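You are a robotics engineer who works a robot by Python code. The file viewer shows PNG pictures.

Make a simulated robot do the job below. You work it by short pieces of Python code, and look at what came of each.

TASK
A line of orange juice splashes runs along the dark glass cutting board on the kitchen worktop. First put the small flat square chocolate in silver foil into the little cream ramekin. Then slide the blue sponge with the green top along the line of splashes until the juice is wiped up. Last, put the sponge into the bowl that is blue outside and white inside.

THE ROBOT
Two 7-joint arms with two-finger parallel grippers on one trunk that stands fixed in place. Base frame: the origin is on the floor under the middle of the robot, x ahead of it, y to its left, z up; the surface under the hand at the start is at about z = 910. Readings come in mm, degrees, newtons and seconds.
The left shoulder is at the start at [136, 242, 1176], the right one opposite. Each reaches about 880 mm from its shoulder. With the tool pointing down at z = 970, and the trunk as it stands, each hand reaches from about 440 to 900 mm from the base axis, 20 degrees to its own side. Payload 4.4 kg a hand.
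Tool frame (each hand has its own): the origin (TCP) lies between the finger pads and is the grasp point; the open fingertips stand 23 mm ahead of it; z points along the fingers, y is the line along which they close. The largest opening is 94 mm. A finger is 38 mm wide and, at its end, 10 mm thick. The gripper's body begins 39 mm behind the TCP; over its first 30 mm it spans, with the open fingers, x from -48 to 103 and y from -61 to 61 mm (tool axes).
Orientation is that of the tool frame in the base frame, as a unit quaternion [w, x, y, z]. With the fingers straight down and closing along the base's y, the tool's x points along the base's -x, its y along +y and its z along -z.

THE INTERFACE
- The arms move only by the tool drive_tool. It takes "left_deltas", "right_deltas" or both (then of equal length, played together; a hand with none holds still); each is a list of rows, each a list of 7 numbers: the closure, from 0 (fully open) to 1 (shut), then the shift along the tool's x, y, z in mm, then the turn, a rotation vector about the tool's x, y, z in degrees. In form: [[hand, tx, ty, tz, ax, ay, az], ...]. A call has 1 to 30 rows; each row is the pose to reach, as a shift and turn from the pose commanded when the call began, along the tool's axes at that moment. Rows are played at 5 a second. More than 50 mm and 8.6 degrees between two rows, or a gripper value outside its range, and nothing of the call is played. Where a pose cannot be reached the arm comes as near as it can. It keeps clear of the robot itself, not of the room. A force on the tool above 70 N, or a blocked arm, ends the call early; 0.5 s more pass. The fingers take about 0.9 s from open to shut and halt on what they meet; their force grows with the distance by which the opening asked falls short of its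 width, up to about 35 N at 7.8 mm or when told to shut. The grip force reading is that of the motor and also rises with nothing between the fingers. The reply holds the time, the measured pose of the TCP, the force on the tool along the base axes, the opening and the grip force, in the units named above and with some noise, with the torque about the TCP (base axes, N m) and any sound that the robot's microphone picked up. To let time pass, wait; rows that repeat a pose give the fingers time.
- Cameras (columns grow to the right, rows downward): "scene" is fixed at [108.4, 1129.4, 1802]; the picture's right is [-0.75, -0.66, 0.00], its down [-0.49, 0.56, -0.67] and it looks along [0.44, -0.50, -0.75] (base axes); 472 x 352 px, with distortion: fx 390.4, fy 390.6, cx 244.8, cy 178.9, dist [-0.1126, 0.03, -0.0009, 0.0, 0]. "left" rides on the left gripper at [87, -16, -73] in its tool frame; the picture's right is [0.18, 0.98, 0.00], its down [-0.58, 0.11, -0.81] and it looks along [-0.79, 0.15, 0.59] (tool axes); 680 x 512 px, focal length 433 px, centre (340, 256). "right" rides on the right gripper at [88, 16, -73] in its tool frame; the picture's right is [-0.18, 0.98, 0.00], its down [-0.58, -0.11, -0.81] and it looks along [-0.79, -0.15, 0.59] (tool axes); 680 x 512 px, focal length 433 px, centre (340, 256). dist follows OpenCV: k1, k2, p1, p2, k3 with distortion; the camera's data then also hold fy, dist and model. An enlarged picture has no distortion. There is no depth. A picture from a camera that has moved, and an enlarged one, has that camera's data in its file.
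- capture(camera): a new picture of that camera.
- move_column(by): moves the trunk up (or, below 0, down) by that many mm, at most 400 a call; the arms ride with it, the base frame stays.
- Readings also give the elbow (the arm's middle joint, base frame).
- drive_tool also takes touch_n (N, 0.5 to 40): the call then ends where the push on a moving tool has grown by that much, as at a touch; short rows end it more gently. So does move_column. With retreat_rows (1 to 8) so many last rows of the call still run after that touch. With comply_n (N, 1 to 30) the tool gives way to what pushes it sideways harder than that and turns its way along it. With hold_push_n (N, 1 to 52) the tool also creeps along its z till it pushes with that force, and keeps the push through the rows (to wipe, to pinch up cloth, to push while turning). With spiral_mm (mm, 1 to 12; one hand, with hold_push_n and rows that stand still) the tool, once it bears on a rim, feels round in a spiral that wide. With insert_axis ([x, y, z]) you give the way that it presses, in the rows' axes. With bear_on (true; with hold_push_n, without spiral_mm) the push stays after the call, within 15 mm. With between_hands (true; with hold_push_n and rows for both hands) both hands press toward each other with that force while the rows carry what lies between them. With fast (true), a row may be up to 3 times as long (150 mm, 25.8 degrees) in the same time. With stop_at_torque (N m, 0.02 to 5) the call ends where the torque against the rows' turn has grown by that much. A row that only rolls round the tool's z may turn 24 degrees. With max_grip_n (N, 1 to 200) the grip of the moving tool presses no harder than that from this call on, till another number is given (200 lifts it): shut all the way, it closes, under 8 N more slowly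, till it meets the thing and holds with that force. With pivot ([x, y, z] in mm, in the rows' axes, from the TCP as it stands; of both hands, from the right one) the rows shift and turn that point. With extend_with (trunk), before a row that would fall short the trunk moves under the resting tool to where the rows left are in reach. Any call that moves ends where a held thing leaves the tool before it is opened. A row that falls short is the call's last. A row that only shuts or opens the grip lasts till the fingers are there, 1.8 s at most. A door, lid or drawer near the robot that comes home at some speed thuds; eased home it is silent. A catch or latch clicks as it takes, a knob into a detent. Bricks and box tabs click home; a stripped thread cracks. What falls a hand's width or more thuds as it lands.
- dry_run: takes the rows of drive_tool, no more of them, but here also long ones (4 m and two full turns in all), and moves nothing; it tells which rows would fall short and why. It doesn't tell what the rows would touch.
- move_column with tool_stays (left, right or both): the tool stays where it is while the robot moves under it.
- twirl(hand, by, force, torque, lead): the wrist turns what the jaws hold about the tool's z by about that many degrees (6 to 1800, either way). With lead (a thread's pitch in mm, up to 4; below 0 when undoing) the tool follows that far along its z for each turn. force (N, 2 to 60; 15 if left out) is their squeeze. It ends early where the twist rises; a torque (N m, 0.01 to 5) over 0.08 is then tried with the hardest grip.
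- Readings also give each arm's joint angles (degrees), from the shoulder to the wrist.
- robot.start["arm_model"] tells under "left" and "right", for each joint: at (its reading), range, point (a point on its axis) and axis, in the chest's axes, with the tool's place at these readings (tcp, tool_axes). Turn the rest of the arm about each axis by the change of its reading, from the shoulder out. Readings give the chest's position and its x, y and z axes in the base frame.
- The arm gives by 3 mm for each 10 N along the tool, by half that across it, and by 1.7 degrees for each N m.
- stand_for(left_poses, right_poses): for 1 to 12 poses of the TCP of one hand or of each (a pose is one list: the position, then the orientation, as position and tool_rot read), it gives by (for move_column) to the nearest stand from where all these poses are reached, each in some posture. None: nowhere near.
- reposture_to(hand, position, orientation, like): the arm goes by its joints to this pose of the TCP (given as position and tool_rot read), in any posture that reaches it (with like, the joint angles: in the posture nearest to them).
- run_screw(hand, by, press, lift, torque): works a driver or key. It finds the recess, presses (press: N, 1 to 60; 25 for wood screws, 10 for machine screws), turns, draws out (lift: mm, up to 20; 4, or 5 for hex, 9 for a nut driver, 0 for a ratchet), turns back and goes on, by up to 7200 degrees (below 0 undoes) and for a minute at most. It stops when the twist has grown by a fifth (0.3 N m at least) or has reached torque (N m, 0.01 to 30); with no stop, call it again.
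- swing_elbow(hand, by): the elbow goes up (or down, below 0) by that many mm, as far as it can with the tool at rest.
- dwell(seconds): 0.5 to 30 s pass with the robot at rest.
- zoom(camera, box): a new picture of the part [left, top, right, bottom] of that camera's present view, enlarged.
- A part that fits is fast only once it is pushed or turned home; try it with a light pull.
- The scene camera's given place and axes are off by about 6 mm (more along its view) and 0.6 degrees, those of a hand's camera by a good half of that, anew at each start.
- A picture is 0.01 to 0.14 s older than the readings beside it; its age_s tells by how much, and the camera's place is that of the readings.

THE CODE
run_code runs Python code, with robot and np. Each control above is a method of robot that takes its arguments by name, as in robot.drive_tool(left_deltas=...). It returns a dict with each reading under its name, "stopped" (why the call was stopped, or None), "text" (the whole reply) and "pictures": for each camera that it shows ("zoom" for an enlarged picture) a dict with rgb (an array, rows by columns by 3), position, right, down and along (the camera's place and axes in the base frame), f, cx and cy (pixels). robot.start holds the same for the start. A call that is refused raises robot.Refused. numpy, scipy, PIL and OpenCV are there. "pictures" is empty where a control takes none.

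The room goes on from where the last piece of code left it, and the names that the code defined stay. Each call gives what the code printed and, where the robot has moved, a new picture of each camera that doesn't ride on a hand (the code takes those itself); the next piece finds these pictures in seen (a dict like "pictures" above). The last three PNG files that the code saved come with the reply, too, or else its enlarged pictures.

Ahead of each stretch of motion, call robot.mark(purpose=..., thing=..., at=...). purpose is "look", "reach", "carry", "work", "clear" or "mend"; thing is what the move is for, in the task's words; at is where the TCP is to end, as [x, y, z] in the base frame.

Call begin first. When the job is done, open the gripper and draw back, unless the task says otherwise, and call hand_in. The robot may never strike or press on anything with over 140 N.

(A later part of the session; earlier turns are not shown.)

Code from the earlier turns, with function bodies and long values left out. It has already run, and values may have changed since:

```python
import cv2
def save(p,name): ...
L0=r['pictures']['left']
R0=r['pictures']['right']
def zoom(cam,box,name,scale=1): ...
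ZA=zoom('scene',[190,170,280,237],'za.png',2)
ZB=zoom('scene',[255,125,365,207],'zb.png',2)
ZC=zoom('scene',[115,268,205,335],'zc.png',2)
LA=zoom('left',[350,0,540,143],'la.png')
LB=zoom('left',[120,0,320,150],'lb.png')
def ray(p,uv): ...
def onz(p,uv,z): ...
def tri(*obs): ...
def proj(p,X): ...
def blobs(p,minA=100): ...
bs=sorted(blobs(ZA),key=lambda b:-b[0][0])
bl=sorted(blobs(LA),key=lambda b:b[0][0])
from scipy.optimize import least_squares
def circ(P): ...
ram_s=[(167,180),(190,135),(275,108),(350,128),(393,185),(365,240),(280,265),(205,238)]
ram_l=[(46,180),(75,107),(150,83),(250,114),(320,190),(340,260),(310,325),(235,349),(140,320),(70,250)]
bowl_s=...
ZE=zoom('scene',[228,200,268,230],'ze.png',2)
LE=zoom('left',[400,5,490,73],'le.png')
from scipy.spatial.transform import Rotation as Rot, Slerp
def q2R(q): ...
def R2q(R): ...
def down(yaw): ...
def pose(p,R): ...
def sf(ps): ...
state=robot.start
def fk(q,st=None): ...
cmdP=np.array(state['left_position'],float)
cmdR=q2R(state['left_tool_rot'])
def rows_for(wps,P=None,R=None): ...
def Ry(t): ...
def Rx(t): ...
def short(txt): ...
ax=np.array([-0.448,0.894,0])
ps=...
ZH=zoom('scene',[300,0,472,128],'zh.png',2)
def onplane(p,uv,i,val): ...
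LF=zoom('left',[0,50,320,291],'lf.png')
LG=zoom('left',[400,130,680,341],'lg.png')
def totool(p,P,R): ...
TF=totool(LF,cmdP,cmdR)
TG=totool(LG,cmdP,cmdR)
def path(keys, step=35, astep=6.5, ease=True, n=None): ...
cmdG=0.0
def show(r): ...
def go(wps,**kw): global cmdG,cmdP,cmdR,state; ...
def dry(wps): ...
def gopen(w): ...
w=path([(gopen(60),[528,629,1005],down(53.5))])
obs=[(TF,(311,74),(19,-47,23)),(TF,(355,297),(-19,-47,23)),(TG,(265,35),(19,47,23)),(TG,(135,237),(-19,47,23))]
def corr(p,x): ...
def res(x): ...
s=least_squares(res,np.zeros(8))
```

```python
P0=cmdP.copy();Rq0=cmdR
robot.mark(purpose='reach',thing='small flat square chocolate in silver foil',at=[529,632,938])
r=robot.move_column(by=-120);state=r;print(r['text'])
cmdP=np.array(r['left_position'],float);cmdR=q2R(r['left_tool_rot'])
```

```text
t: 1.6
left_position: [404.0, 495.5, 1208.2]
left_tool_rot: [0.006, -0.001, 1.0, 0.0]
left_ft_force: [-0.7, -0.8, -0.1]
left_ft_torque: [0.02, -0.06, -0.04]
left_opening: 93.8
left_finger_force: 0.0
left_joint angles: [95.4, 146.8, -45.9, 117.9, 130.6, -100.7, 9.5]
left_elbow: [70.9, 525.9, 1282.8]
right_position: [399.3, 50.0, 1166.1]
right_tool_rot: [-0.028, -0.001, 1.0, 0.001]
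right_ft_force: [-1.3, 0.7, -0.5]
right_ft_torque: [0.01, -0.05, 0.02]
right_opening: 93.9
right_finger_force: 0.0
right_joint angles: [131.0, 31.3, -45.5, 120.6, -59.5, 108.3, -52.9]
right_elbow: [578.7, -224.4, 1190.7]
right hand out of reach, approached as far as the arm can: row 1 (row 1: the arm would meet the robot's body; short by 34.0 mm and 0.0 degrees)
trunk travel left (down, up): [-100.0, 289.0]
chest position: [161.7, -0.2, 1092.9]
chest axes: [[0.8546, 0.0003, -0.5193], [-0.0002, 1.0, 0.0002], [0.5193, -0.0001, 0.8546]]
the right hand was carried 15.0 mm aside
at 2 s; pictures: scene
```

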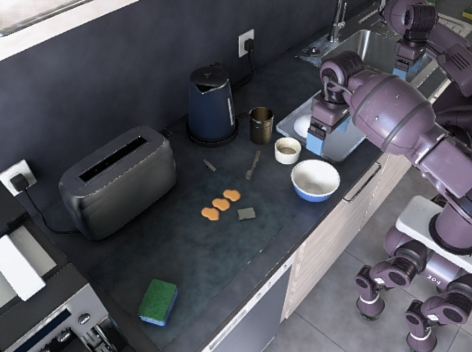

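```python
print(fk(state['left_joint angles']))
for off in [0,10,20]:
  for yaw in [-63,-70,-77]:
    out=[]
    for t in [25,30,35,40,45,50]:
        R=down(yaw)*Ry(t)
        out.append(short(robot.dry_run(left_deltas=rows_for([(0,np.array([513,970,947])-off*ax,R)]))['text']))
    print(off,yaw,out)
dry(path([(gopen(60),[528,632,1005],down(53.5)),(.6,[528,629,937],down(53.5)),(.6,[528,629,1020],down(53.5)),(.6,[588,363,1020],down(25)),(.6,[588,363,945],down(25))],step=45,astep=8.5))
```

```text
(array([ 402.2,  495.7, 1209.2]), Rotation.from_matrix(array([[-1., -0.,  0.],
                            [-0.,  1.,  0.],
                            [-0.,  0., -1.]])), array([[ 178.8,  170.6, 1082.5],
       [ 209.2,  237.5, 1090.8],
       [ 158.2,  322.2, 1144.1],
       [  66.3,  526.5, 1283.7],
       [ 173.2,  533.1, 1325.5],
       [ 400.6,  495.4, 1371.2],
       [ 401.2,  495.5, 1316.2]]))
0 -63 ['--', '--', 'T-50.0', 'T-50.0', 'OK', 'OK']
0 -70 ['--', 'T-50.0', 'T-50.0', 'OK', 'OK', 'OK']
0 -77 ['--', 'T-50.0', 'OK', 'OK', 'OK', 'OK']
10 -63 ['--', 'T-50.0', 'T-50.0', 'OK', 'OK', 'OK']
10 -70 ['--', 'T-50.0', 'OK', 'OK', 'OK', 'OK']
10 -77 ['T-50.0', 'OK', 'OK', 'OK', 'OK', 'OK']
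20 -63 ['--', 'T-50.0', 'OK', 'OK', 'OK', 'OK']
20 -70 ['T-50.0', 'OK', 'OK', 'OK', 'OK', 'OK']
20 -77 ['OK', 'OK', 'OK', 'OK', 'OK', 'OK']
20 every row is in reach
at 2 s; pictures: scene
```

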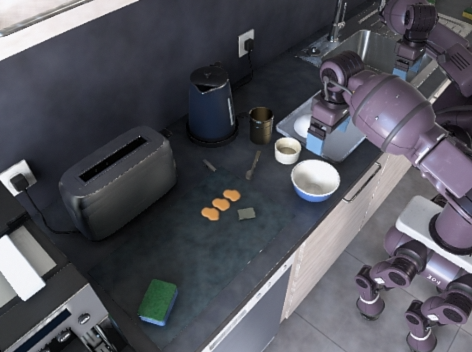

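```python
robot.mark(purpose='reach',thing='small flat square chocolate in silver foil',at=[529,632,938])
r=go(path([(gopen(56),[529,632,1000],down(53.5))]))
def snap(name,box=None):
    r=robot.capture(camera='left') if box is None else robot.zoom(camera='left',box=box)
    p=r['pictures']['left' if box is None else 'zoom'];save(p,name);return p
L1=snap('l1.png')
print(robot.capture(camera='left').keys())
```

```text
t: 4.3
left_position: [532.9, 632.8, 997.2]
left_tool_rot: [-0.003, -0.451, 0.892, 0.002]
left_ft_force: [0.3, 0.4, 0.3]
left_ft_torque: [0.01, 0.01, -0.02]
left_opening: 55.6
left_finger_force: 0.1
left_joint angles: [82.8, 126.2, -69.4, 99.6, 114.5, -74.0, 49.5]
left_elbow: [202.1, 578.4, 1240.4]

chest [166.7, -0.2, 1092.9] stopped None rot err [0.  0.4 0.1]
dict_keys(['stopped', 'text', 'taken', 'pictures'])
at 4 s; pictures: scene, l1.png
```

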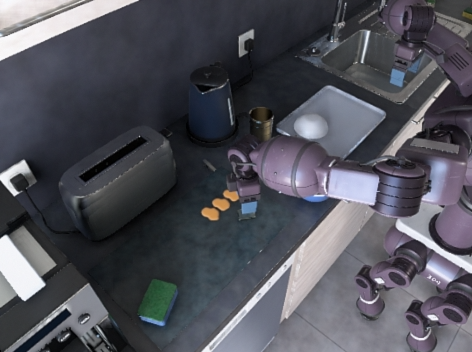

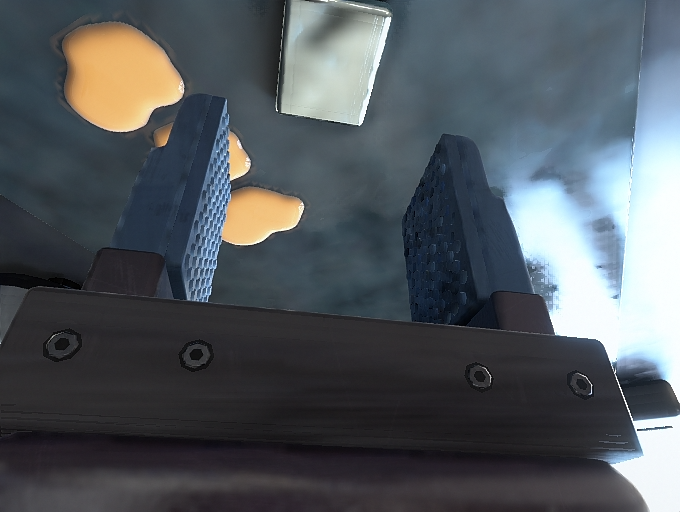

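```python
CAMP=np.array([87.3,-16.4,-73.2])
_a=np.array([-0.7932,0.1495,0.5903]);_r=np.array([0.185,0.9828,0]);_a/=np.linalg.norm(_a);_r-=_a*(_a@_r);_r/=np.linalg.norm(_r)
CAMR=Rot.from_matrix(np.c_[_r,np.cross(_a,_r),_a])
def camR(p): return Rot.from_matrix(np.c_[p['right'],p['down'],p['along']])
def avgcam(n=8):
    ps_=[robot.capture(camera='left')['pictures']['left'] for _ in range(n)]
    P=np.array([p['position'] for p in ps_]);print('sd',P.std(0)*10,'/10')
    return P.mean(0),Rot.concatenate([camR(p) for p in ps_]).mean()
Pc,Rc=avgcam();Rt=Rc*CAMR.inv();print(Pc-Rt.apply(CAMP),(Rt*down(53.5).inv()).as_rotvec(degrees=True))
print(L0['position'],LA['position'],LB['position'],LE['position'])
L1a=snap('l1a.png',[240,0,430,143]);L1b=snap('l1b.png',[40,0,230,143]);L1c=snap('l1c.png',[170,70,510,326])
```

```text
sd [0. 0. 0.] /10
[531.4 631.7 996.1] [-0.   0.5  0. ]
[ 320.9  479.  1365.1] [ 320.9  479.  1365.1] [ 320.9  479.  1365.1] [ 320.9  479.  1365.1]
at 4 s; pictures: l1a.png, l1b.png, l1c.png
```

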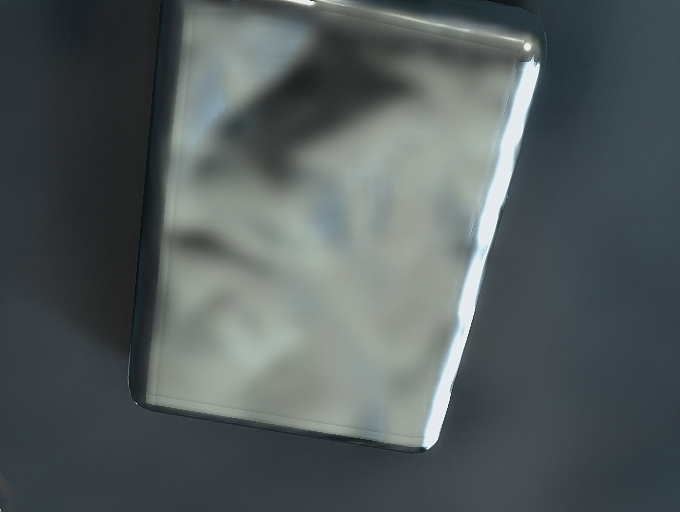

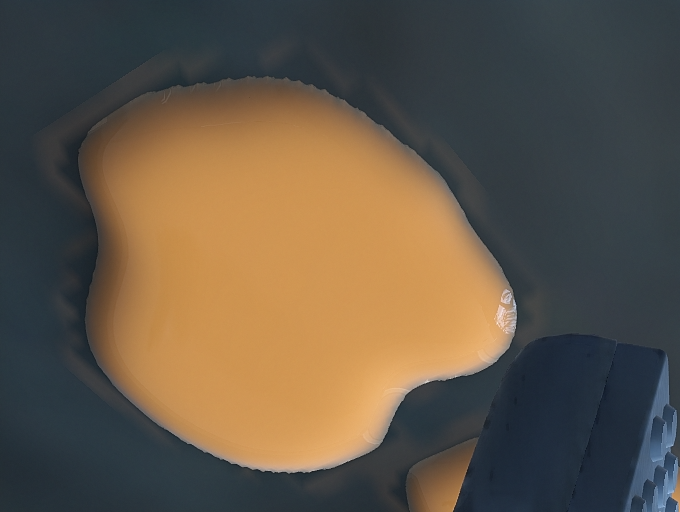

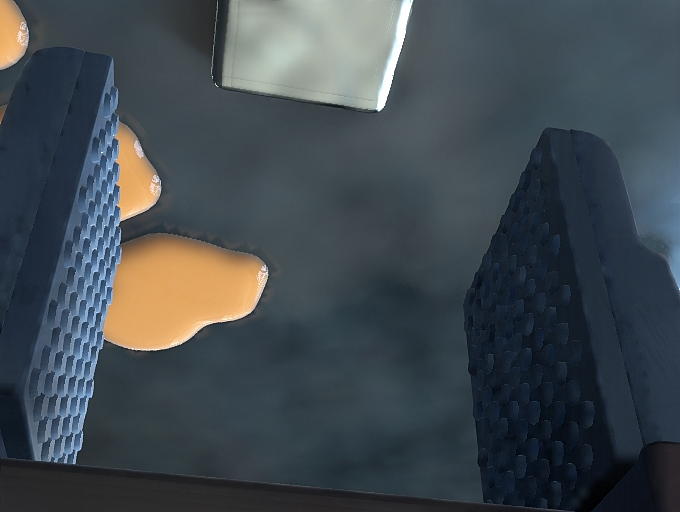

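```python
def fix(p,x):
    q=dict(p)
    if abs(p['position'][2]-1802)<1:
        d=x[6:9];Rr=Rot.from_rotvec(x[9:12],degrees=True)
    else:
        Rt=camR(p)*CAMR.inv();d=Rt.apply(x[:3]);Rr=Rot.from_rotvec(Rt.apply(x[3:6]),degrees=True)
    q['position']=np.array(p['position'])+d
    for k in ['right','down','along']: q[k]=Rr.apply(p[k])
    return q
def toolof(p):
    Rt=camR(p)*CAMR.inv();return np.array(p['position'])-Rt.apply(CAMP),Rt
b1=max(blobs(L1b),key=lambda b:b[1])
poly=np.array([(88,135),(140,100),(200,83),(260,77),(320,93),(380,127),(435,170),(470,225),(510,285),(515,330),(490,367),(420,385),(395,410),(380,445),(330,467),(270,472),(200,453),(140,412),(95,360),(87,310),(98,250),(90,205),(79,165)],np.float32)
M=cv2.moments(poly);c1=(M['m10']/M['m00'],M['m01']/M['m00']);print(c1,b1[0])
tracks=[[(ZA,bs[0][0]),(LA,bl[0][0]),(L1b,c1)],[(ZA,bs[1][0]),(LA,bl[1][0])],[(ZA,bs[2][0]),(LA,bl[2][0])],
 [(ZE,(222,232)),(LE,(325,470)),(L1a,(138,404))],
 [(ZE,(274,462)),(LE,(531,322)),(L1a,(430,448))],
 [(ZE,(641,395)),(LE,(358,75)),(L1a,(531,44))],
 [(ZE,(584,176)),(LE,(146,240))]]
fing=[(LF,(311,74),(19,-47,23)),(LF,(355,297),(-19,-47,23)),(LG,(265,35),(19,47,23)),(LG,(135,237),(-19,47,23)),(L1c,(112,57),(19,-27.9,23)),(L1c,(545,129),(19,27.9,23)),(L1c,(464,300),(-19,27.9,23))]
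def ba():
    X0=np.array([tri(*t)[0] for t in tracks])
    def res(v):
        x=v[:12];e=v[12:14];X=v[14:].reshape(-1,3);out=[]
        for t,Xi in zip(tracks,X):
            for p,uv in t:
                o,d=ray(fix(p,x),uv);out+=list(np.cross(d,Xi-o)/0.7)
        for p,uv,F in fing:
            P,Rt=toolof(p);F=np.array(F,float);F[:2]+=np.sign(F[:2])*e
            o,d=ray(fix(p,x),uv);out+=list(np.cross(d,P+Rt.apply(F)-o)/0.5)
        return np.r_[out,x[:3]/3,x[3:6]/.3,x[6:9]/6,x[9:12]/.5,e]
    s=least_squares(res,np.r_[np.zeros(14),X0.ravel()]);sd=np.sqrt(np.diag(np.linalg.inv(s.jac.T@s.jac)))
    print('cost',s.cost,'x',s.x[:14].round(2).tolist());print(np.c_[s.x[14:].reshape(-1,3),sd[14:].reshape(-1,3)]);return s.x[:12],s.x[14:].reshape(-1,3)
CAL,XX=ba()
ch=XX[3:7];print(ch.mean(0));d=(ch[1]-ch[2])+(ch[0]-ch[3]);print(np.degrees(np.arctan2(d[1],d[0])))
zt=ch[:,2].mean()
e=[onz(fix(L1a,CAL),u,zt-1) for u in [(163,0),(130,385),(543,50),(440,440),(150,410),(420,452),(340,0),(525,35)]]
print(np.array([down(53.5).inv().apply(x-ch.mean(0)) for x in e]))
for z in [948,951,954]:
    print(z,circ([onz(fix(ZB,CAL),u,z) for u in ram_s]),circ([onz(fix(LB,CAL),u,z) for u in ram_l]))
```

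```text
(278.7271795690768, 272.8586524001543) [287.7 281.8]
cost 6.926677757989343 x [-0.77, 4.49, 1.11, 0.32, -0.19, 0.04, 1.68, -2.35, -3.04, -0.08, 0.37, 0.11, -0.83, 0.4]
[[610.8 604.1 910.4   1.7   1.3   2.9]
 [610.3 650.  911.8   1.5   1.6   2.8]
 [608.9 694.6 912.    1.5   1.7   2.7]
 [558.  639.6 919.4   1.1   1.5   2.5]
 [531.7 660.  918.3   0.9   1.6   2.4]
 [505.3 623.6 917.7   0.8   1.4   2.6]
 [531.4 603.3 917.9   1.3   1.4   2.9]]
[531.6 631.6 918.3]
53.90240492177637
[[ 19.5 -17.5   1. ]
 [-21.8 -17.7   1. ]
 [ 21.6  17.8   1. ]
 [-22.5  18.2   1. ]
 [-24.7 -15.3   1. ]
 [-24.6  16.2   1. ]
 [ 22.4  -1.7   1. ]
 [ 22.6  15.8   1. ]]
948 (array([591. , 363.1]), np.float64(41.8), np.float64(0.42)) (array([592.5, 363.2]), np.float64(42.1), np.float64(0.29))
951 (array([589.3, 365.7]), np.float64(41.7), np.float64(0.42)) (array([590.5, 364. ]), np.float64(41.8), np.float64(0.28))
954 (array([587.6, 368.4]), np.float64(41.5), np.float64(0.42)) (array([588.6, 364.9]), np.float64(41.5), np.float64(0.28))
at 4 s; pictures: none, as the robot has not moved
```

```python
cmdP=np.array([532.0,632.1,996.5]);cmdR=Rt
RC=down(53.8)
robot.mark(purpose='reach',thing='small flat square chocolate in silver foil',at=[532,632,935])
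r=go(path([(gopen(52),[532,632.3,943],RC)],step=25))
r=go([(gopen(52),np.array([532,632.3,z]),RC) for z in (940.5,938,936.2,935)],touch_n=3)
L2=snap('l2.png');print(toolof(L2)[0])
Z2=zoom('scene',[222,192,272,229],'z2.png',2)
```

```text
t: 5.8
left_position: [532.1, 633.3, 942.2]
left_tool_rot: [0.0, -0.45, 0.893, 0.003]
left_ft_force: [0.4, -0.9, 0.3]
left_ft_torque: [0.03, 0.01, -0.02]
left_opening: 52.7
left_finger_force: 0.0
left_joint angles: [79.9, 123.9, -73.5, 100.9, 112.9, -66.0, 50.2]
left_elbow: [213.8, 584.5, 1234.8]

chest [166.9, -0.0, 1092.8] stopped None rot err [ 0.3  0.2 -0.3]
t: 7.2
left_position: [532.2, 631.0, 936.8]
left_tool_rot: [0.0, -0.45, 0.893, 0.003]
left_ft_force: [0.4, 0.1, 0.0]
left_ft_torque: [0.01, 0.0, 0.04]
left_opening: 52.7
left_finger_force: 0.1
left_joint angles: [79.5, 123.6, -73.8, 101.0, 112.8, -65.3, 50.3]
left_elbow: [215.1, 582.5, 1236.1]

chest [166.9, -0.1, 1092.8] stopped stopped in row 4 (left hand): the force on the tool changed by as much as was asked; the commanded pose now lies on the row's line, as far along as the tool got rot err [ 0.3  0.2 -0.3]
[532.5 631.4 937.7]
z2.png (944, 702) 7355.0 430.7 -244.7
at 7 s; pictures: scene, l2.png, z2.png
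```

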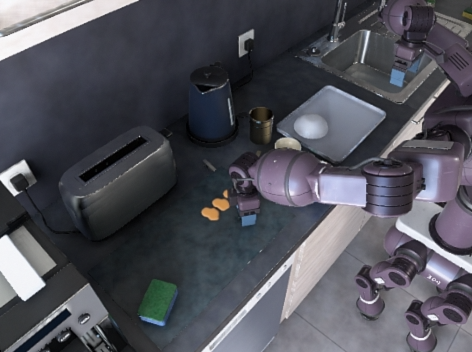

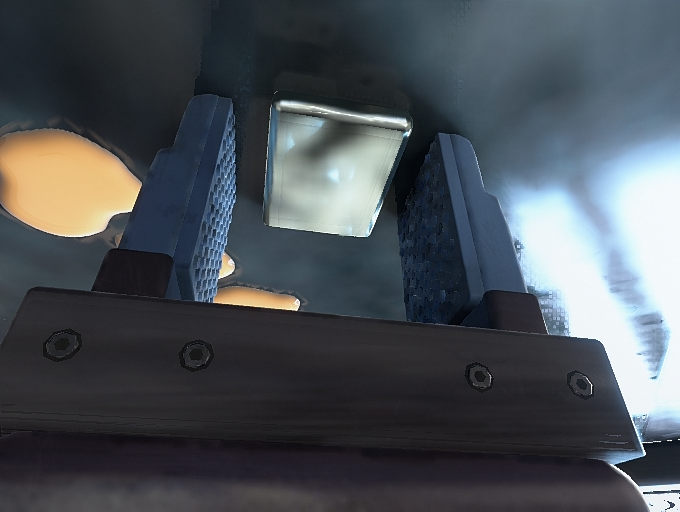

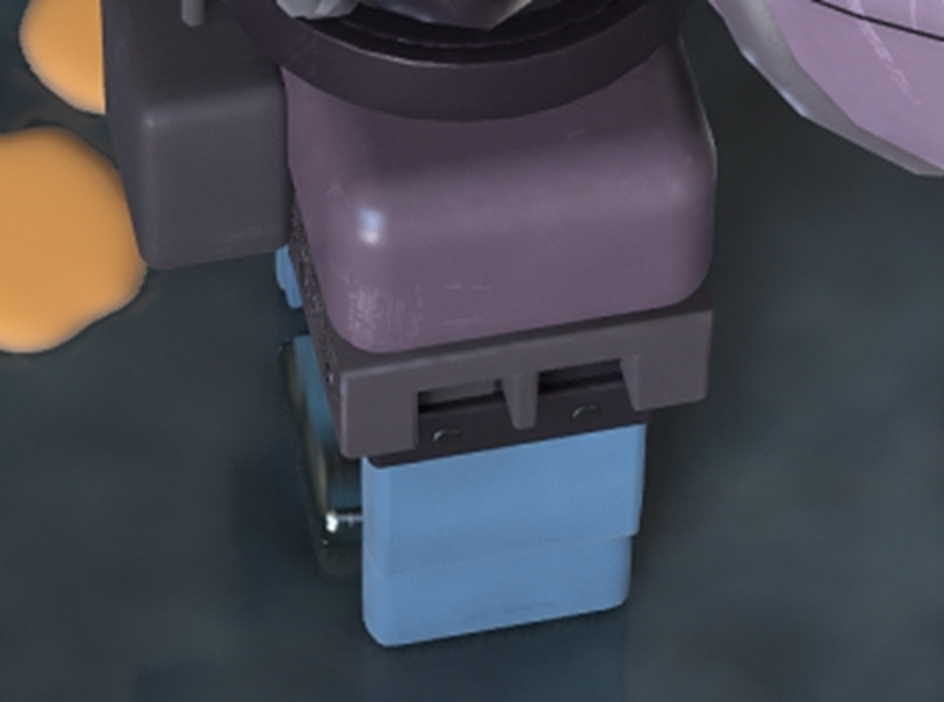

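```python
cmdP=np.array([532.2,631.8,937.0]);cmdR=RC
r=go([(1.0,cmdP+[0,0,0.6],RC)],max_grip_n=12)
L3=snap('l3.png');print(toolof(L3)[0])
```

```text
t: 9.1
left_position: [532.3, 632.4, 937.7]
left_tool_rot: [0.0, -0.449, 0.893, 0.003]
left_ft_force: [0.0, -0.4, -0.5]
left_ft_torque: [0.0, 0.01, 0.02]
left_opening: 34.2
left_finger_force: 9.5
left_joint angles: [79.5, 123.7, -73.7, 101.0, 112.8, -65.4, 50.3]
left_elbow: [215.1, 582.5, 1236.1]

chest [166.9, -0.1, 1092.8] stopped None rot err [ 0.3  0.2 -0.4]
[533.  631.4 937.9]
at 9 s; pictures: scene, l3.png
```

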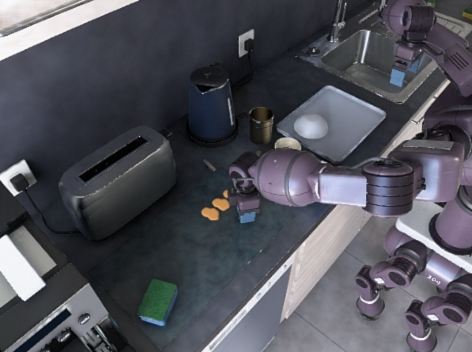

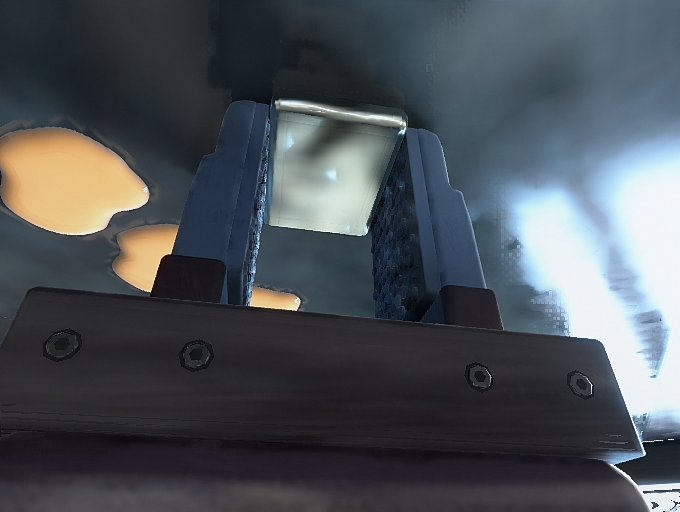

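```python
robot.mark(purpose='carry',thing='small flat square chocolate in silver foil',at=[590,364,957])
RR=down(20)
w=path([(1,[534,626,980],down(52)),(1,[552,555,1025],down(44)),(1,[582,410,1028],down(26)),(1,[590,364.5,1000],RR)],step=32)
if 'every' in dry(w):
    r=go(w)
    L4=snap('l4.png');print(toolof(L4)[0])
    Z4=zoom('scene',[255,115,325,167],'z4.png',2)
```

```text
13 every row is in reach
t: 12.2
left_position: [588.5, 364.5, 1000.0]
left_tool_rot: [-0.001, -0.174, 0.985, 0.001]
left_ft_force: [-0.6, -0.3, 0.1]
left_ft_torque: [-0.02, 0.02, 0.0]
left_opening: 34.2
left_finger_force: 9.0
left_joint angles: [89.1, 103.0, -50.6, 122.2, 102.9, -87.8, 65.4]
left_elbow: [324.9, 587.2, 1167.2]

chest [166.8, 0.1, 1093.1] stopped None rot err [0.1 0.1 0. ]
[590.  365.6 998.7]
z4.png (944, 702) 5222.2 -136.5 860.9
at 12 s; pictures: scene, l4.png, z4.png
```

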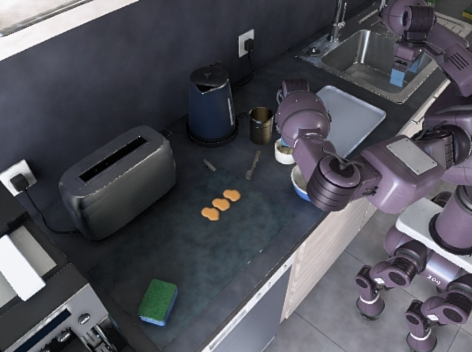

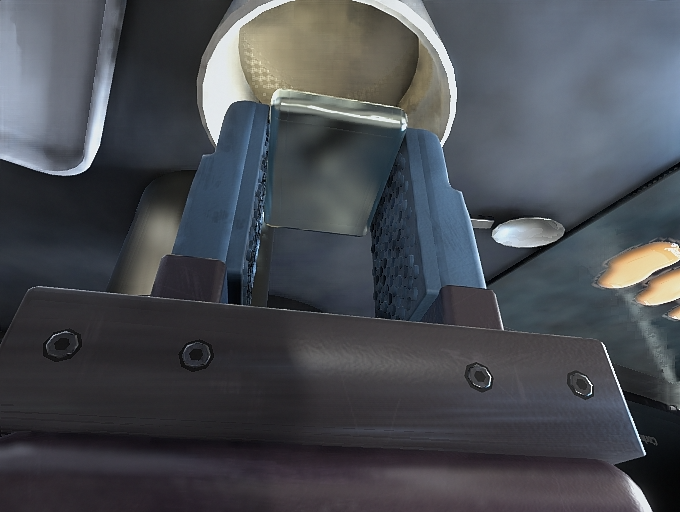

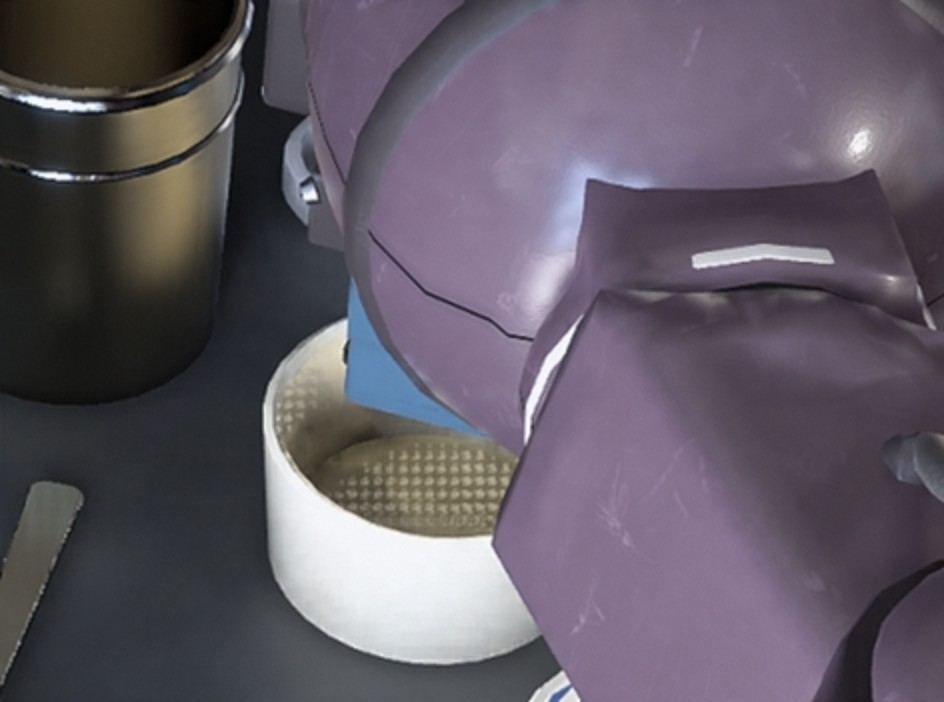

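```python
L4a=snap('l4a.png',[185,0,475,218])
ro=[(215,143),(203,120),(197,85),(203,55),(220,22),(242,1),(405,1),(430,22),(448,55),(457,95),(452,125),(443,146)]
ri=[(204,95),(209,62),(228,28),(258,6),(390,8),(422,33),(442,65),(449,100),(443,135)]
for z in [948,951,954,957]:
    print(z,circ([onz(fix(L4,CAL),u,z) for u in ro]),circ([onz(fix(L4,CAL),u,z) for u in ri]))
for z in [912,916,920]:
    print(z,circ([onz(fix(L4,CAL),u,z) for u in [(240,32),(239,55),(247,85),(258,101),(419,38),(416,70),(400,103)]]),circ([onz(fix(LB,CAL),u,z) for u in [(108,115),(110,160),(140,220),(190,252),(250,264),(300,250),(322,230)]]))
```

```text
948 (array([592.1, 366.6]), np.float64(42.2), np.float64(0.26)) (array([593.7, 367. ]), np.float64(40.4), np.float64(0.23))
951 (array([590.2, 365.5]), np.float64(41.1), np.float64(0.25)) (array([591.8, 366. ]), np.float64(39.5), np.float64(0.22))
954 (array([588.2, 364.5]), np.float64(40.1), np.float64(0.24)) (array([589.8, 364.9]), np.float64(38.5), np.float64(0.22))
957 (array([586.3, 363.5]), np.float64(39.1), np.float64(0.24)) (array([587.8, 363.9]), np.float64(37.5), np.float64(0.21))
912 (array([593.7, 367.2]), np.float64(34.4), np.float64(0.18)) (array([594.4, 361.9]), np.float64(33.9), np.float64(0.75))
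916 (array([591.7, 366.1]), np.float64(33.5), np.float64(0.18)) (array([592., 363.]), np.float64(33.6), np.float64(0.75))
920 (array([589.6, 365.1]), np.float64(32.7), np.float64(0.17)) (array([589.6, 364. ]), np.float64(33.3), np.float64(0.74))
at 12 s; pictures: l4a.png
```

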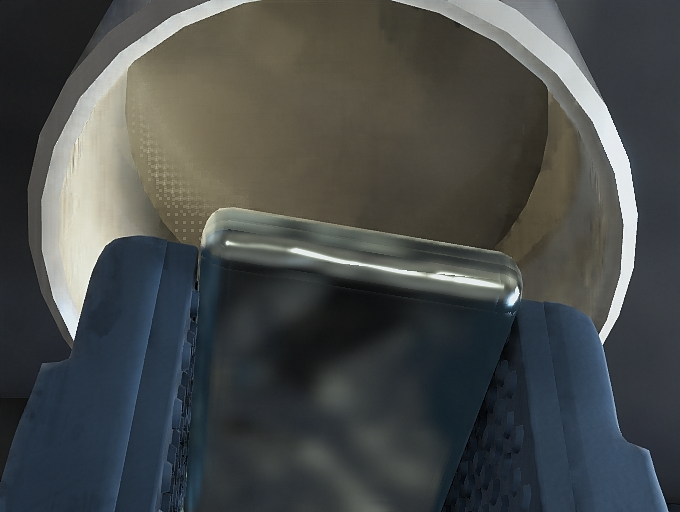

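```python
robot.mark(purpose='carry',thing='small flat square chocolate in silver foil',at=[590,364,952])
r=go([(1,np.array([590.4,364.4,z]),RR) for z in (990,980,970,962,956,952)],touch_n=3)
L5=snap('l5.png');print(toolof(L5)[0])
```

```text
t: 14.9
left_position: [589.5, 364.6, 954.9]
left_tool_rot: [-0.001, -0.174, 0.985, 0.001]
left_ft_force: [-0.4, 0.0, 1.0]
left_ft_torque: [-0.04, 0.04, 0.01]
left_opening: 34.2
left_finger_force: 9.8
left_joint angles: [84.6, 101.8, -52.8, 123.1, 98.5, -82.5, 66.0]
left_elbow: [328.1, 586.4, 1157.0]

chest [166.6, -0.1, 1093.1] stopped stopped in row 6 (left hand): the force on the tool changed by as much as was asked; the commanded pose now lies on the row's line, as far along as the tool got rot err [0.1 0.1 0. ]
[589.5 363.9 952.4]
at 15 s; pictures: scene, l5.png
```

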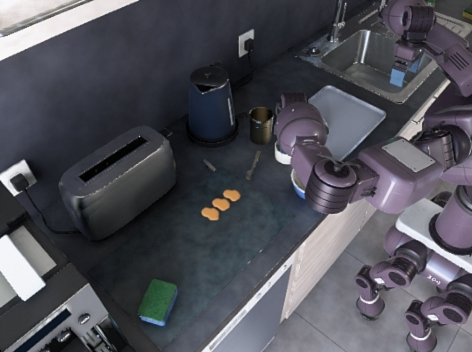

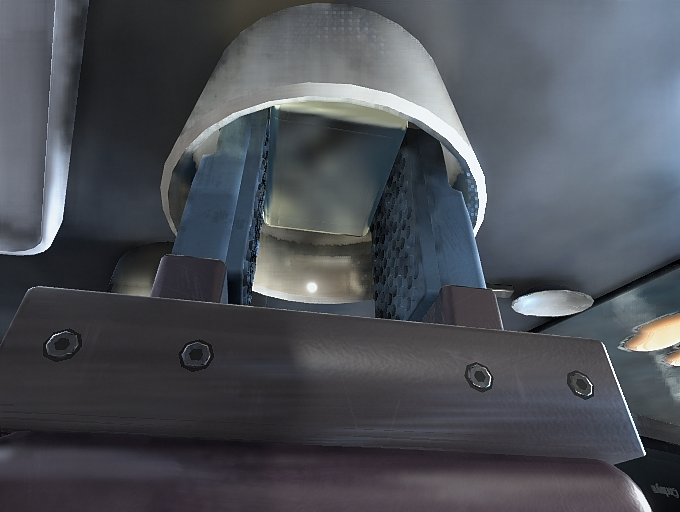

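```python
print(circ([onz(fix(L5,CAL),u,951) for u in [(172,243),(161,200),(172,152),(200,120),(240,96),(310,82),(385,93),(440,120),(472,152),(487,195),(477,235)]]))
cmdP=np.array([590.0,364.4,953.5]);cmdR=RR
robot.mark(purpose='clear',thing='small flat square chocolate in silver foil',at=[590,364,1000])
r=go([(1,np.array([590,364.4,956.5]),RR),(gopen(39),np.array([590,364.4,956.5]),RR)])
L6=snap('l6.png');print(toolof(L6)[0])
```

```text
(array([590.7, 364.1]), np.float64(41.7), np.float64(0.49))
t: 15.6
left_position: [589.7, 364.1, 958.1]
left_tool_rot: [-0.001, -0.172, 0.985, 0.001]
left_ft_force: [-0.1, -0.9, 0.8]
left_ft_torque: [-0.01, 0.01, -0.03]
left_opening: 37.9
left_finger_force: 0.1
left_joint angles: [84.8, 101.9, -52.5, 123.1, 98.8, -82.9, 65.7]
left_elbow: [329.1, 590.8, 1160.0]

chest [166.6, -0.1, 1093.1] stopped None rot err [ 0.1  0.1 -0.2]
[588.4 363.9 956.4]
at 16 s; pictures: scene, l6.png
```

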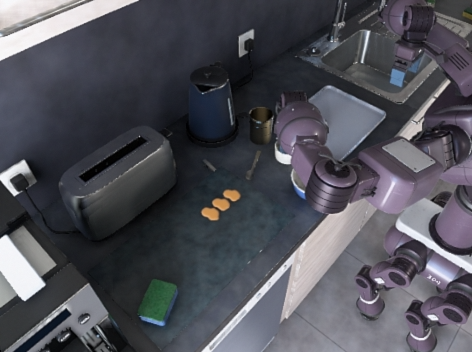

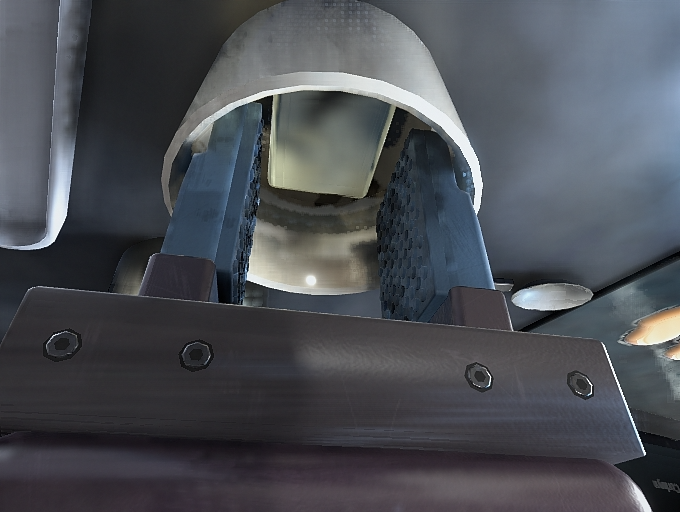

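```python
tracks[3].append((L2,(266,224)));tracks[4].append((L2,(367,235)));tracks[5].append((L2,(409,123)));tracks[6].append((L2,(276,105)))
def ba():
    X0=np.array([tri(*t)[0] for t in tracks])
    def res(v):
        x=v[:12];e=v[12:14];X=v[14:].reshape(-1,3);out=[]
        for t,Xi in zip(tracks,X):
            for p,uv in t:
                o,d=ray(fix(p,x),uv);out+=list(np.cross(d,Xi-o)/1.2)
        for p,uv,F in fing:
            P,Rt=toolof(p);F=np.array(F,float);F[:2]+=np.sign(F[:2])*e
            o,d=ray(fix(p,x),uv);out+=list(np.cross(d,P+Rt.apply(F)-o)/0.5)
        return np.r_[out,x[:3]/3,x[3:6]/.3,x[6:9]/6,x[9:12]/.5,e,(X[:3,2]-914)/1]
    s=least_squares(res,np.r_[np.zeros(14),X0.ravel()])
    print('cost',s.cost,'x',s.x[:14].round(2).tolist());print(s.x[14:].reshape(-1,3));return s.x[:12],s.x[14:].reshape(-1,3)
CAL,XX=ba()
top=[(400,128),(420,115),(440,117),(530,141),(625,165),(645,182),(370,192),(300,345),(252,452)]
bot=[(283,536),(385,566),(490,594),(510,592),(527,578),(592,423),(661,255)]
def sd_rr(P,c,th,a,b,r):
    v=P[:2]-c;u=np.array([np.cos(th),np.sin(th)]);q=np.abs([v@u,v[0]*u[1]-v[1]*u[0]])-[a-r,b-r]
    return np.linalg.norm(np.maximum(q,0))+min(q.max(),0)-r
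Zc=fix(ZC,CAL)
ring=[(300,496),(400,527),(480,550),(530,500),(580,380),(630,250)]
for zt in [938,941,944,947]:
    s=least_squares(lambda v:[sd_rr(onz(Zc,u,zt),v[:2],*v[2:6]) for u in top]+[sd_rr(onz(Zc,u,914),v[:2],*v[2:6]) for u in bot],[513,970,2.03,47,31,8])
    print(zt,s.x,np.degrees(s.x[2]),round(s.cost,2),np.array([sd_rr(onz(Zc,u,zt-5),s.x[:2],*s.x[2:6]) for u in ring]))
for b in bl:
    ys,xs=np.nonzero(b[2]);P=np.array([onz(fix(LA,CAL),(x,y),914) for x,y in zip(xs[::7],ys[::7])]);print(P.min(0),P.max(0))
for z in [970,975,980]: print(z,circ([onz(fix(ZB,CAL),u,z) for u in bowl_s]),[onz(fix(LB,CAL),u,z) for u in [(348,0),(490,41),(634,0)]])
ZS=zoom('scene',[128,275,198,327],'zs.png',2)
```

```text
cost 5.41044214673532 x [-0.46, 4.49, 1.05, 0.33, -0.28, 0.04, 0.31, -1.44, -1.66, -0.11, 0.26, -0.03, -0.78, 0.47]
[[609.2 603.4 913.7]
 [609.7 649.3 914.1]
 [608.4 693.8 914. ]
 [557.5 638.7 921.3]
 [531.4 659.1 920. ]
 [504.9 622.9 919.7]
 [530.7 602.9 921. ]]
938 [513.7 969.    2.   48.6  33.    8.2] 116.37134752942286 0.97 [-3.9 -3.1 -2.8 -1.2 -0.9 -1.5]
941 [512.9 969.3   2.   48.   32.4   7.7] 116.3037026582619 0.53 [-2.9 -2.1 -1.8 -0.3 -0.  -0.7]
944 [512.1 969.6   2.   47.3  31.8   7. ] 116.1897272565408 0.4 [-1.9 -1.2 -0.9  0.7  0.9  0.2]
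947 [511.3 969.9   2.   46.7  31.2   6.1] 116.05563359830965 0.65 [-0.8 -0.2  0.1  1.6  1.8  1. ]
[586.  584.8 914. ] [636.1 622.5 914. ]
[585.6 629.8 914. ] [636.2 668.1 914. ]
[580.3 674.5 914. ] [635.9 712.1 914. ]
970 (array([442. , 430.2]), np.float64(69.9), np.float64(0.68)) [array([508.7, 413.8, 970. ]), array([512. , 449.4, 970. ]), array([495.3, 484.5, 970. ])]
975 (array([440. , 434.4]), np.float64(69.5), np.float64(0.67)) [array([506.3, 414.7, 975. ]), array([509.6, 449.8, 975. ]), array([493.1, 484.5, 975. ])]
980 (array([438. , 438.6]), np.float64(69.1), np.float64(0.67)) [array([504. , 415.6, 980. ]), array([507.2, 450.2, 980. ]), array([490.9, 484.5, 980. ])]
zs.png (944, 702) 4960.2 1534.3 -1231.5
at 16 s; pictures: zs.png
```

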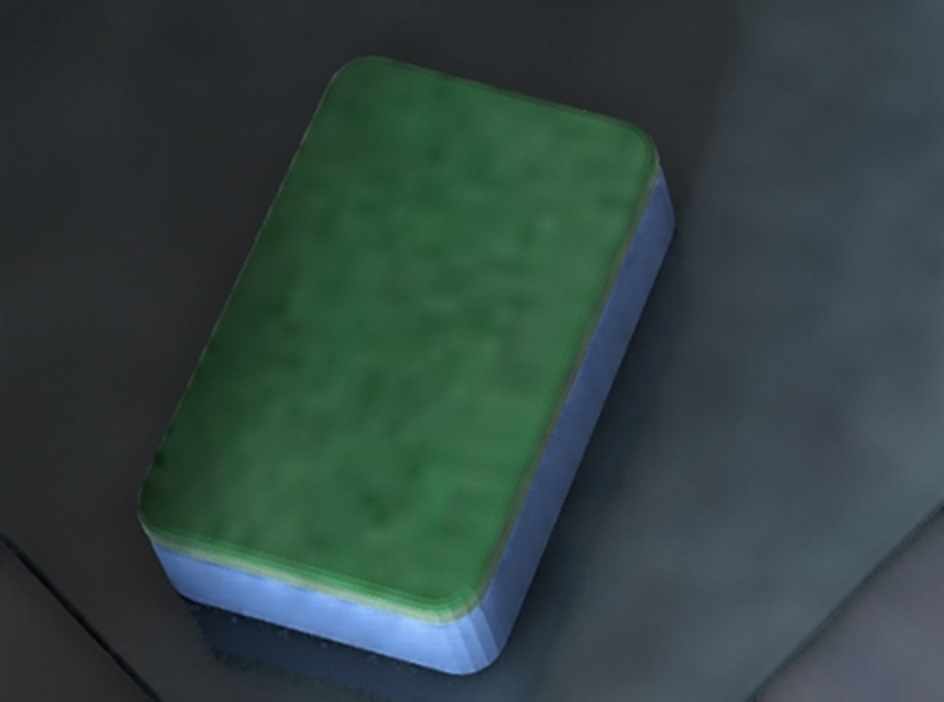

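```python
SC=np.array([512.1,969.6,0]);th=np.radians(116.2);ax=np.array([np.cos(th),np.sin(th),0])
def plan(yaw,t,off):
    RS=down(yaw)*Ry(t);zt=913.5+7+23*np.cos(np.radians(t))+19*np.sin(np.radians(t))
    G=SC-off*ax+[0,0,zt]
    return RS,G,[(cmdG,[590,364.4,1000],RR),(cmdG,[586,400,1045],down(14)*Ry(3)),(.3,[555,660,1070],down(-28)*Ry(22)),(0,G-45*ax+[-10,0,85],down(yaw+3)*Ry(t-1)),(0,G-6*ax+[0,0,58],RS)]
for yaw,t,off in [(-64,40,10),(-67,40,10),(-67,38,12),(-68,35,14),(-67,40,4)]:
    RS,G,keys=plan(yaw,t,off)
    print(yaw,t,off,G)
    dry(path(keys,step=38,astep=7)+[(0,G+[0,0,25],RS),(0,G,RS),(0,G+[10,-20,25],RS),(0,[609,770,G[2]],RS),(0,[609,595,G[2]],RS),(0,[560,540,1060],RS),(0,[441,435,1060],down(-50)*Ry(20)),(0,[441,435,970],down(-50)*Ry(20))])
```

```text
-64 40 10 [516.5 960.6 950.3]
28 every row is in reach
-67 40 10 [516.5 960.6 950.3]
28 every row is in reach
-67 38 12 [517.4 958.8 950.3]
28 every row is in reach
-68 35 14 [518.3 957.  950.2]
28 every row is in reach
-67 40 4 [513.9 966.  950.3]
28 every row is in reach
at 16 s; pictures: scene
```

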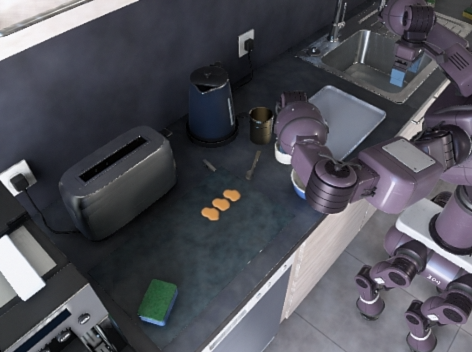

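```python
robot.mark(purpose='clear',thing='little cream ramekin',at=[590,366,1005])
r=go([(cmdG,np.array(p),RR) for p in ([590,364.4,962],[590,364.4,973],[590,364.4,988],[590,366,1005])])
L7=snap('l7.png')
```

```text
t: 16.9
left_position: [589.8, 364.3, 1004.6]
left_tool_rot: [-0.002, -0.172, 0.985, 0.0]
left_ft_force: [-0.2, 0.2, -1.3]
left_ft_torque: [-0.02, 0.0, -0.01]
left_opening: 38.0
left_finger_force: 0.1
left_joint angles: [88.3, 103.0, -48.9, 121.8, 103.4, -88.6, 64.8]
left_elbow: [323.8, 588.4, 1170.2]

chest [166.8, -0.1, 1093.1] stopped None rot err [-0.   0.2 -0.2]
at 17 s; pictures: scene, l7.png
```

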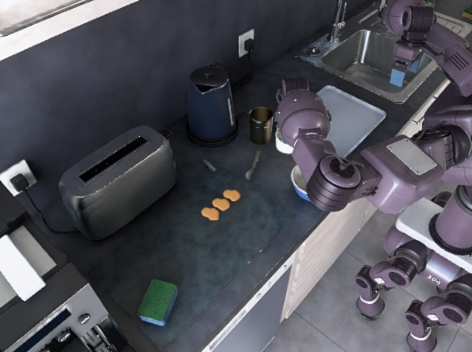

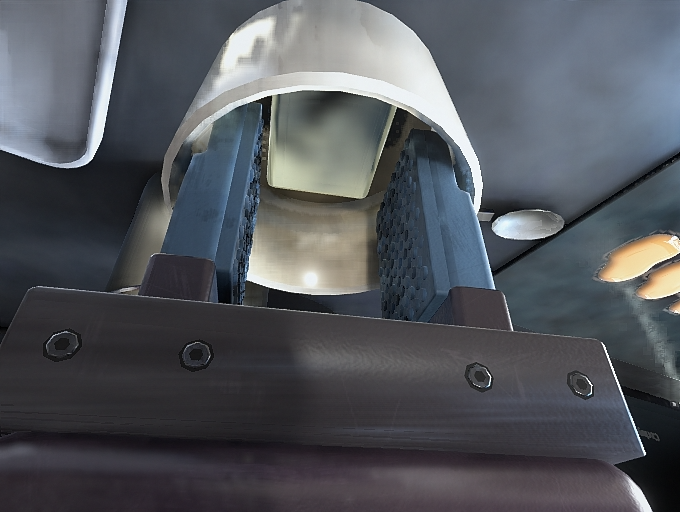

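```python
robot.mark(purpose='mend',thing='little cream ramekin',at=[590,364,957])
r=go([(cmdG,np.array([590,364.4,z]),RR) for z in (996,985,974,965,960,957.5,956.3)],touch_n=4)
L8=snap('l8.png');print(toolof(L8)[0])
print([onz(fix(L6,CAL),u,z) for z in (922,926) for u in [(269,187),(367,199)]])
```

```text
t: 19.4
left_position: [588.1, 364.7, 957.4]
left_tool_rot: [-0.002, -0.172, 0.985, 0.001]
left_ft_force: [-0.5, -0.9, 2.6]
left_ft_torque: [0.01, -0.01, 0.01]
left_opening: 38.0
left_finger_force: 0.0
left_joint angles: [83.6, 101.7, -51.2, 123.0, 98.8, -83.1, 65.7]
left_elbow: [329.5, 588.3, 1158.0]

chest [166.3, -0.2, 1093.3] stopped None rot err [ 0.1  0.2 -0.2]
[588.8 363.3 956.3]
[array([615.2, 355.7, 922. ]), array([603. , 387.9, 922. ]), array([611.3, 354.5, 926. ]), array([599.5, 385.5, 926. ])]
at 19 s; pictures: scene, l8.png
```

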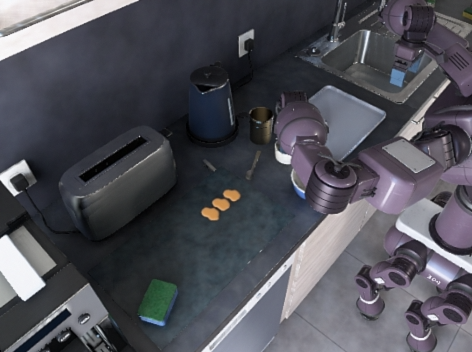

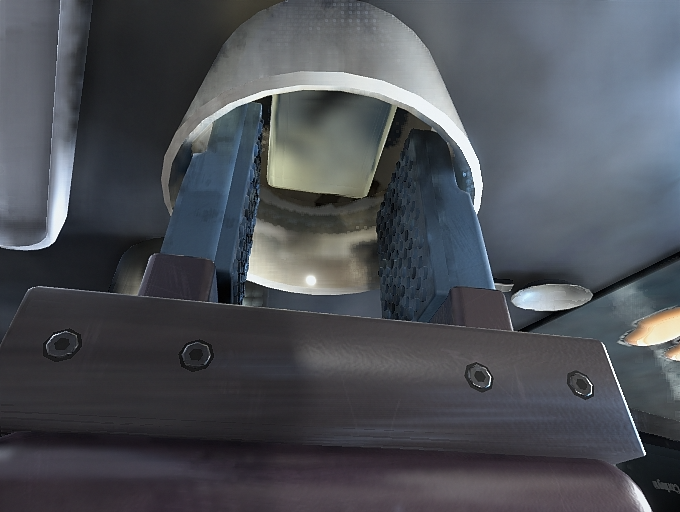

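```python
robot.mark(purpose='mend',thing='little cream ramekin',at=[590,364,957])
r=go([(gopen(28),cmdP.copy(),RR)])
if r['left_opening']<31:
    robot.mark(purpose='clear',thing='little cream ramekin',at=[590,366,1000])
    r=go([(cmdG,np.array(p),RR) for p in ([590,364.4,962],[590,364.4,973],[590,364.4,986],[590,366,1000])])
L9=snap('l9.png')
```

```text
t: 20.6
left_position: [588.7, 365.3, 955.8]
left_tool_rot: [-0.002, -0.172, 0.985, 0.001]
left_ft_force: [-0.1, 0.2, 0.2]
left_mean force: [-0.04, 0.0, 1.28]
left_ft_torque: [-0.01, 0.01, 0.0]
left_opening: 29.2
left_finger_force: 0.1
left_joint angles: [83.5, 101.7, -51.2, 123.0, 98.7, -83.1, 65.6]
left_elbow: [328.2, 586.3, 1156.9]

chest [166.8, -0.1, 1093.0] stopped None rot err [ 0.1  0.2 -0.2]
t: 21.8
left_position: [588.3, 365.9, 1001.0]
left_tool_rot: [-0.002, -0.172, 0.985, 0.001]
left_ft_force: [0.2, 0.0, 0.8]
left_ft_torque: [-0.01, -0.02, 0.01]
left_opening: 29.2
left_finger_force: 0.1
left_joint angles: [86.7, 102.9, -47.9, 121.9, 103.1, -88.3, 64.7]
left_elbow: [323.9, 587.5, 1168.4]

chest [166.4, -0.2, 1093.2] stopped None rot err [ 0.1  0.2 -0.2]
at 22 s; pictures: scene, l9.png
```

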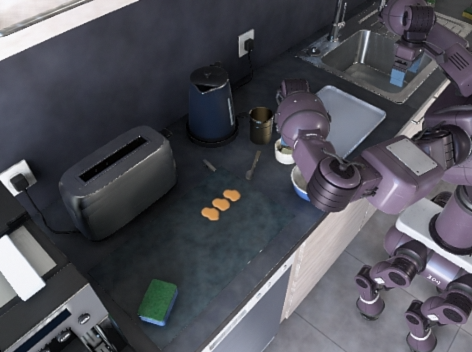

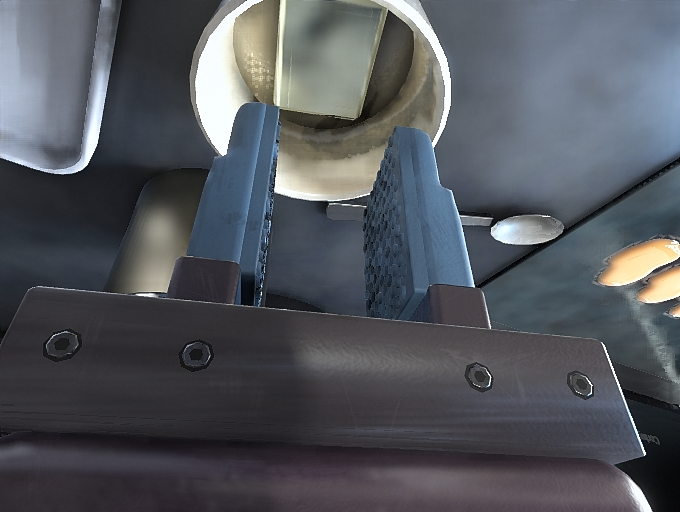

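```python
RS,G,keys=plan(-65,40,10)
keys=[(cmdG,[588,385,1030],down(17)*Ry(1))]+keys[2:]
robot.mark(purpose='reach',thing='blue sponge with the green top',at=[float(x) for x in G])
w=path(keys,step=38,astep=7)
if 'every' in dry(w):
    r=go(w)
    L10=snap('l10.png');print(toolof(L10)[0],cmdP)
    Z10=zoom('scene',[90,210,280,352],'z10.png',2)
```

```text
19 every row is in reach
t: 26.0
left_position: [518.7, 956.7, 1010.9]
left_tool_rot: [-0.289, 0.505, 0.792, 0.182]
left_ft_force: [-0.2, 0.1, 1.0]
left_ft_torque: [-0.04, 0.01, -0.01]
left_opening: 94.0
left_finger_force: 0.1
left_joint angles: [80.5, 95.7, -59.2, 25.3, 66.8, -76.4, -108.1]
left_elbow: [354.4, 585.9, 1120.3]

chest [166.6, -0.0, 1093.3] stopped None rot err [-0.1  0.2  0. ]
[ 519.2  955.6 1009.9] [ 519.2  955.2 1008.3]
z10.png (944, 702) 1836.2 766.5 -146.3
at 26 s; pictures: scene, l10.png, z10.png
```

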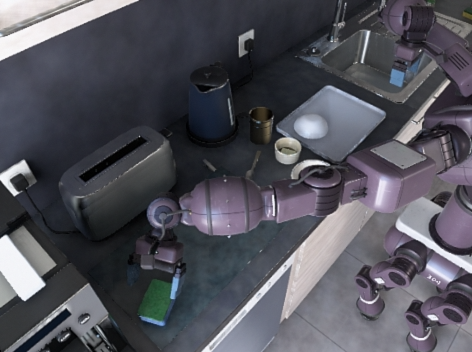

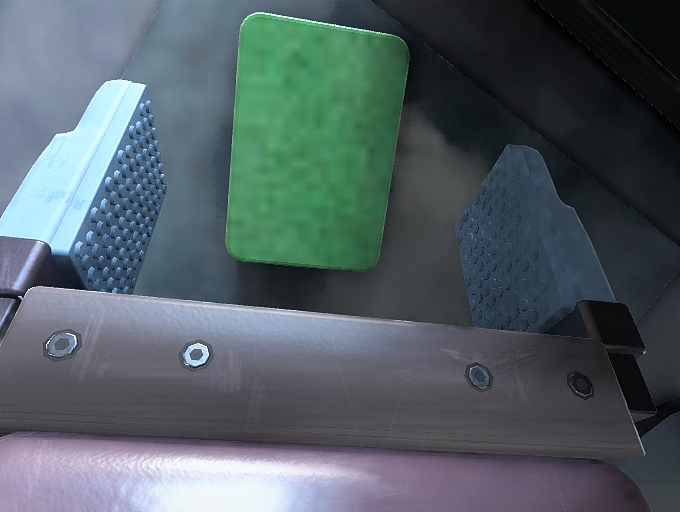

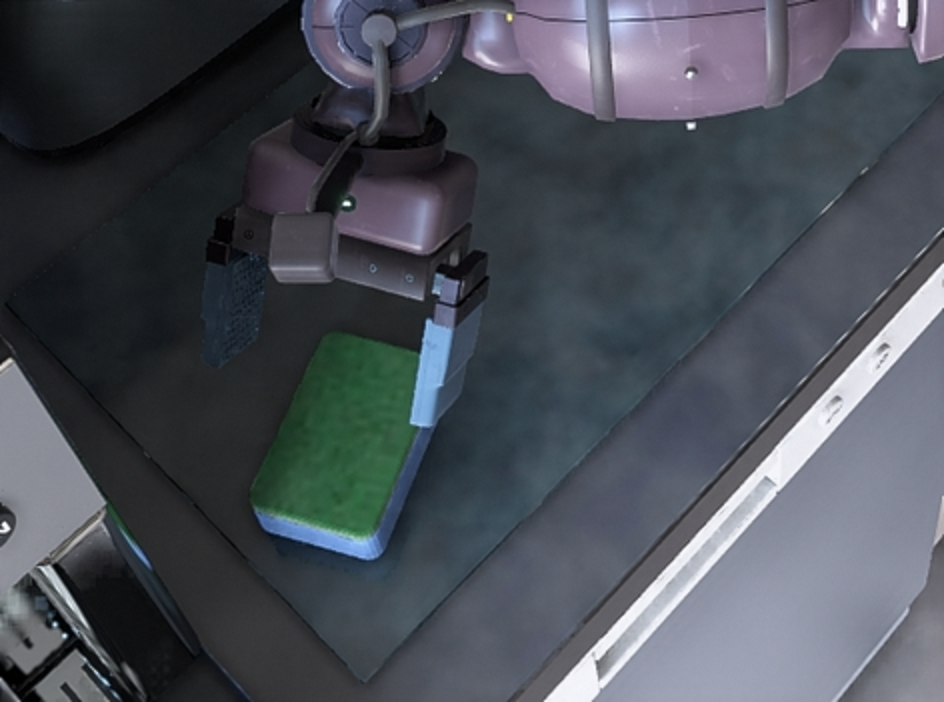

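```python
def green(p):
    a=np.asarray(p['rgb']).astype(int)
    m=((a[...,1]-a[...,0]>22)&(a[...,1]-a[...,2]>18)).astype(np.uint8)
    c=max(cv2.findContours(m,cv2.RETR_EXTERNAL,cv2.CHAIN_APPROX_NONE)[0],key=cv2.contourArea)[:,0]
    return c
for z in [939,942,945]:
    P=np.array([onz(fix(L10,CAL),u,z)[:2] for u in green(L10)],np.float32);print(z,cv2.minAreaRect(P))
Z11=zoom('scene',[262,132,312,169],'z11.png',2)
```

```text
939 ((509.9106750488281, 971.6582641601562), (65.97960662841797, 96.67023468017578), 26.168806076049805)
942 ((509.7559814453125, 971.6095581054688), (64.8924789428711, 95.07742309570312), 26.16885757446289)
945 ((509.60137939453125, 971.560791015625), (63.80541229248047, 93.4846420288086), 26.168819427490234)
z11.png (944, 702) 7329.2 -322.7 886.1
at 26 s; pictures: z11.png
```

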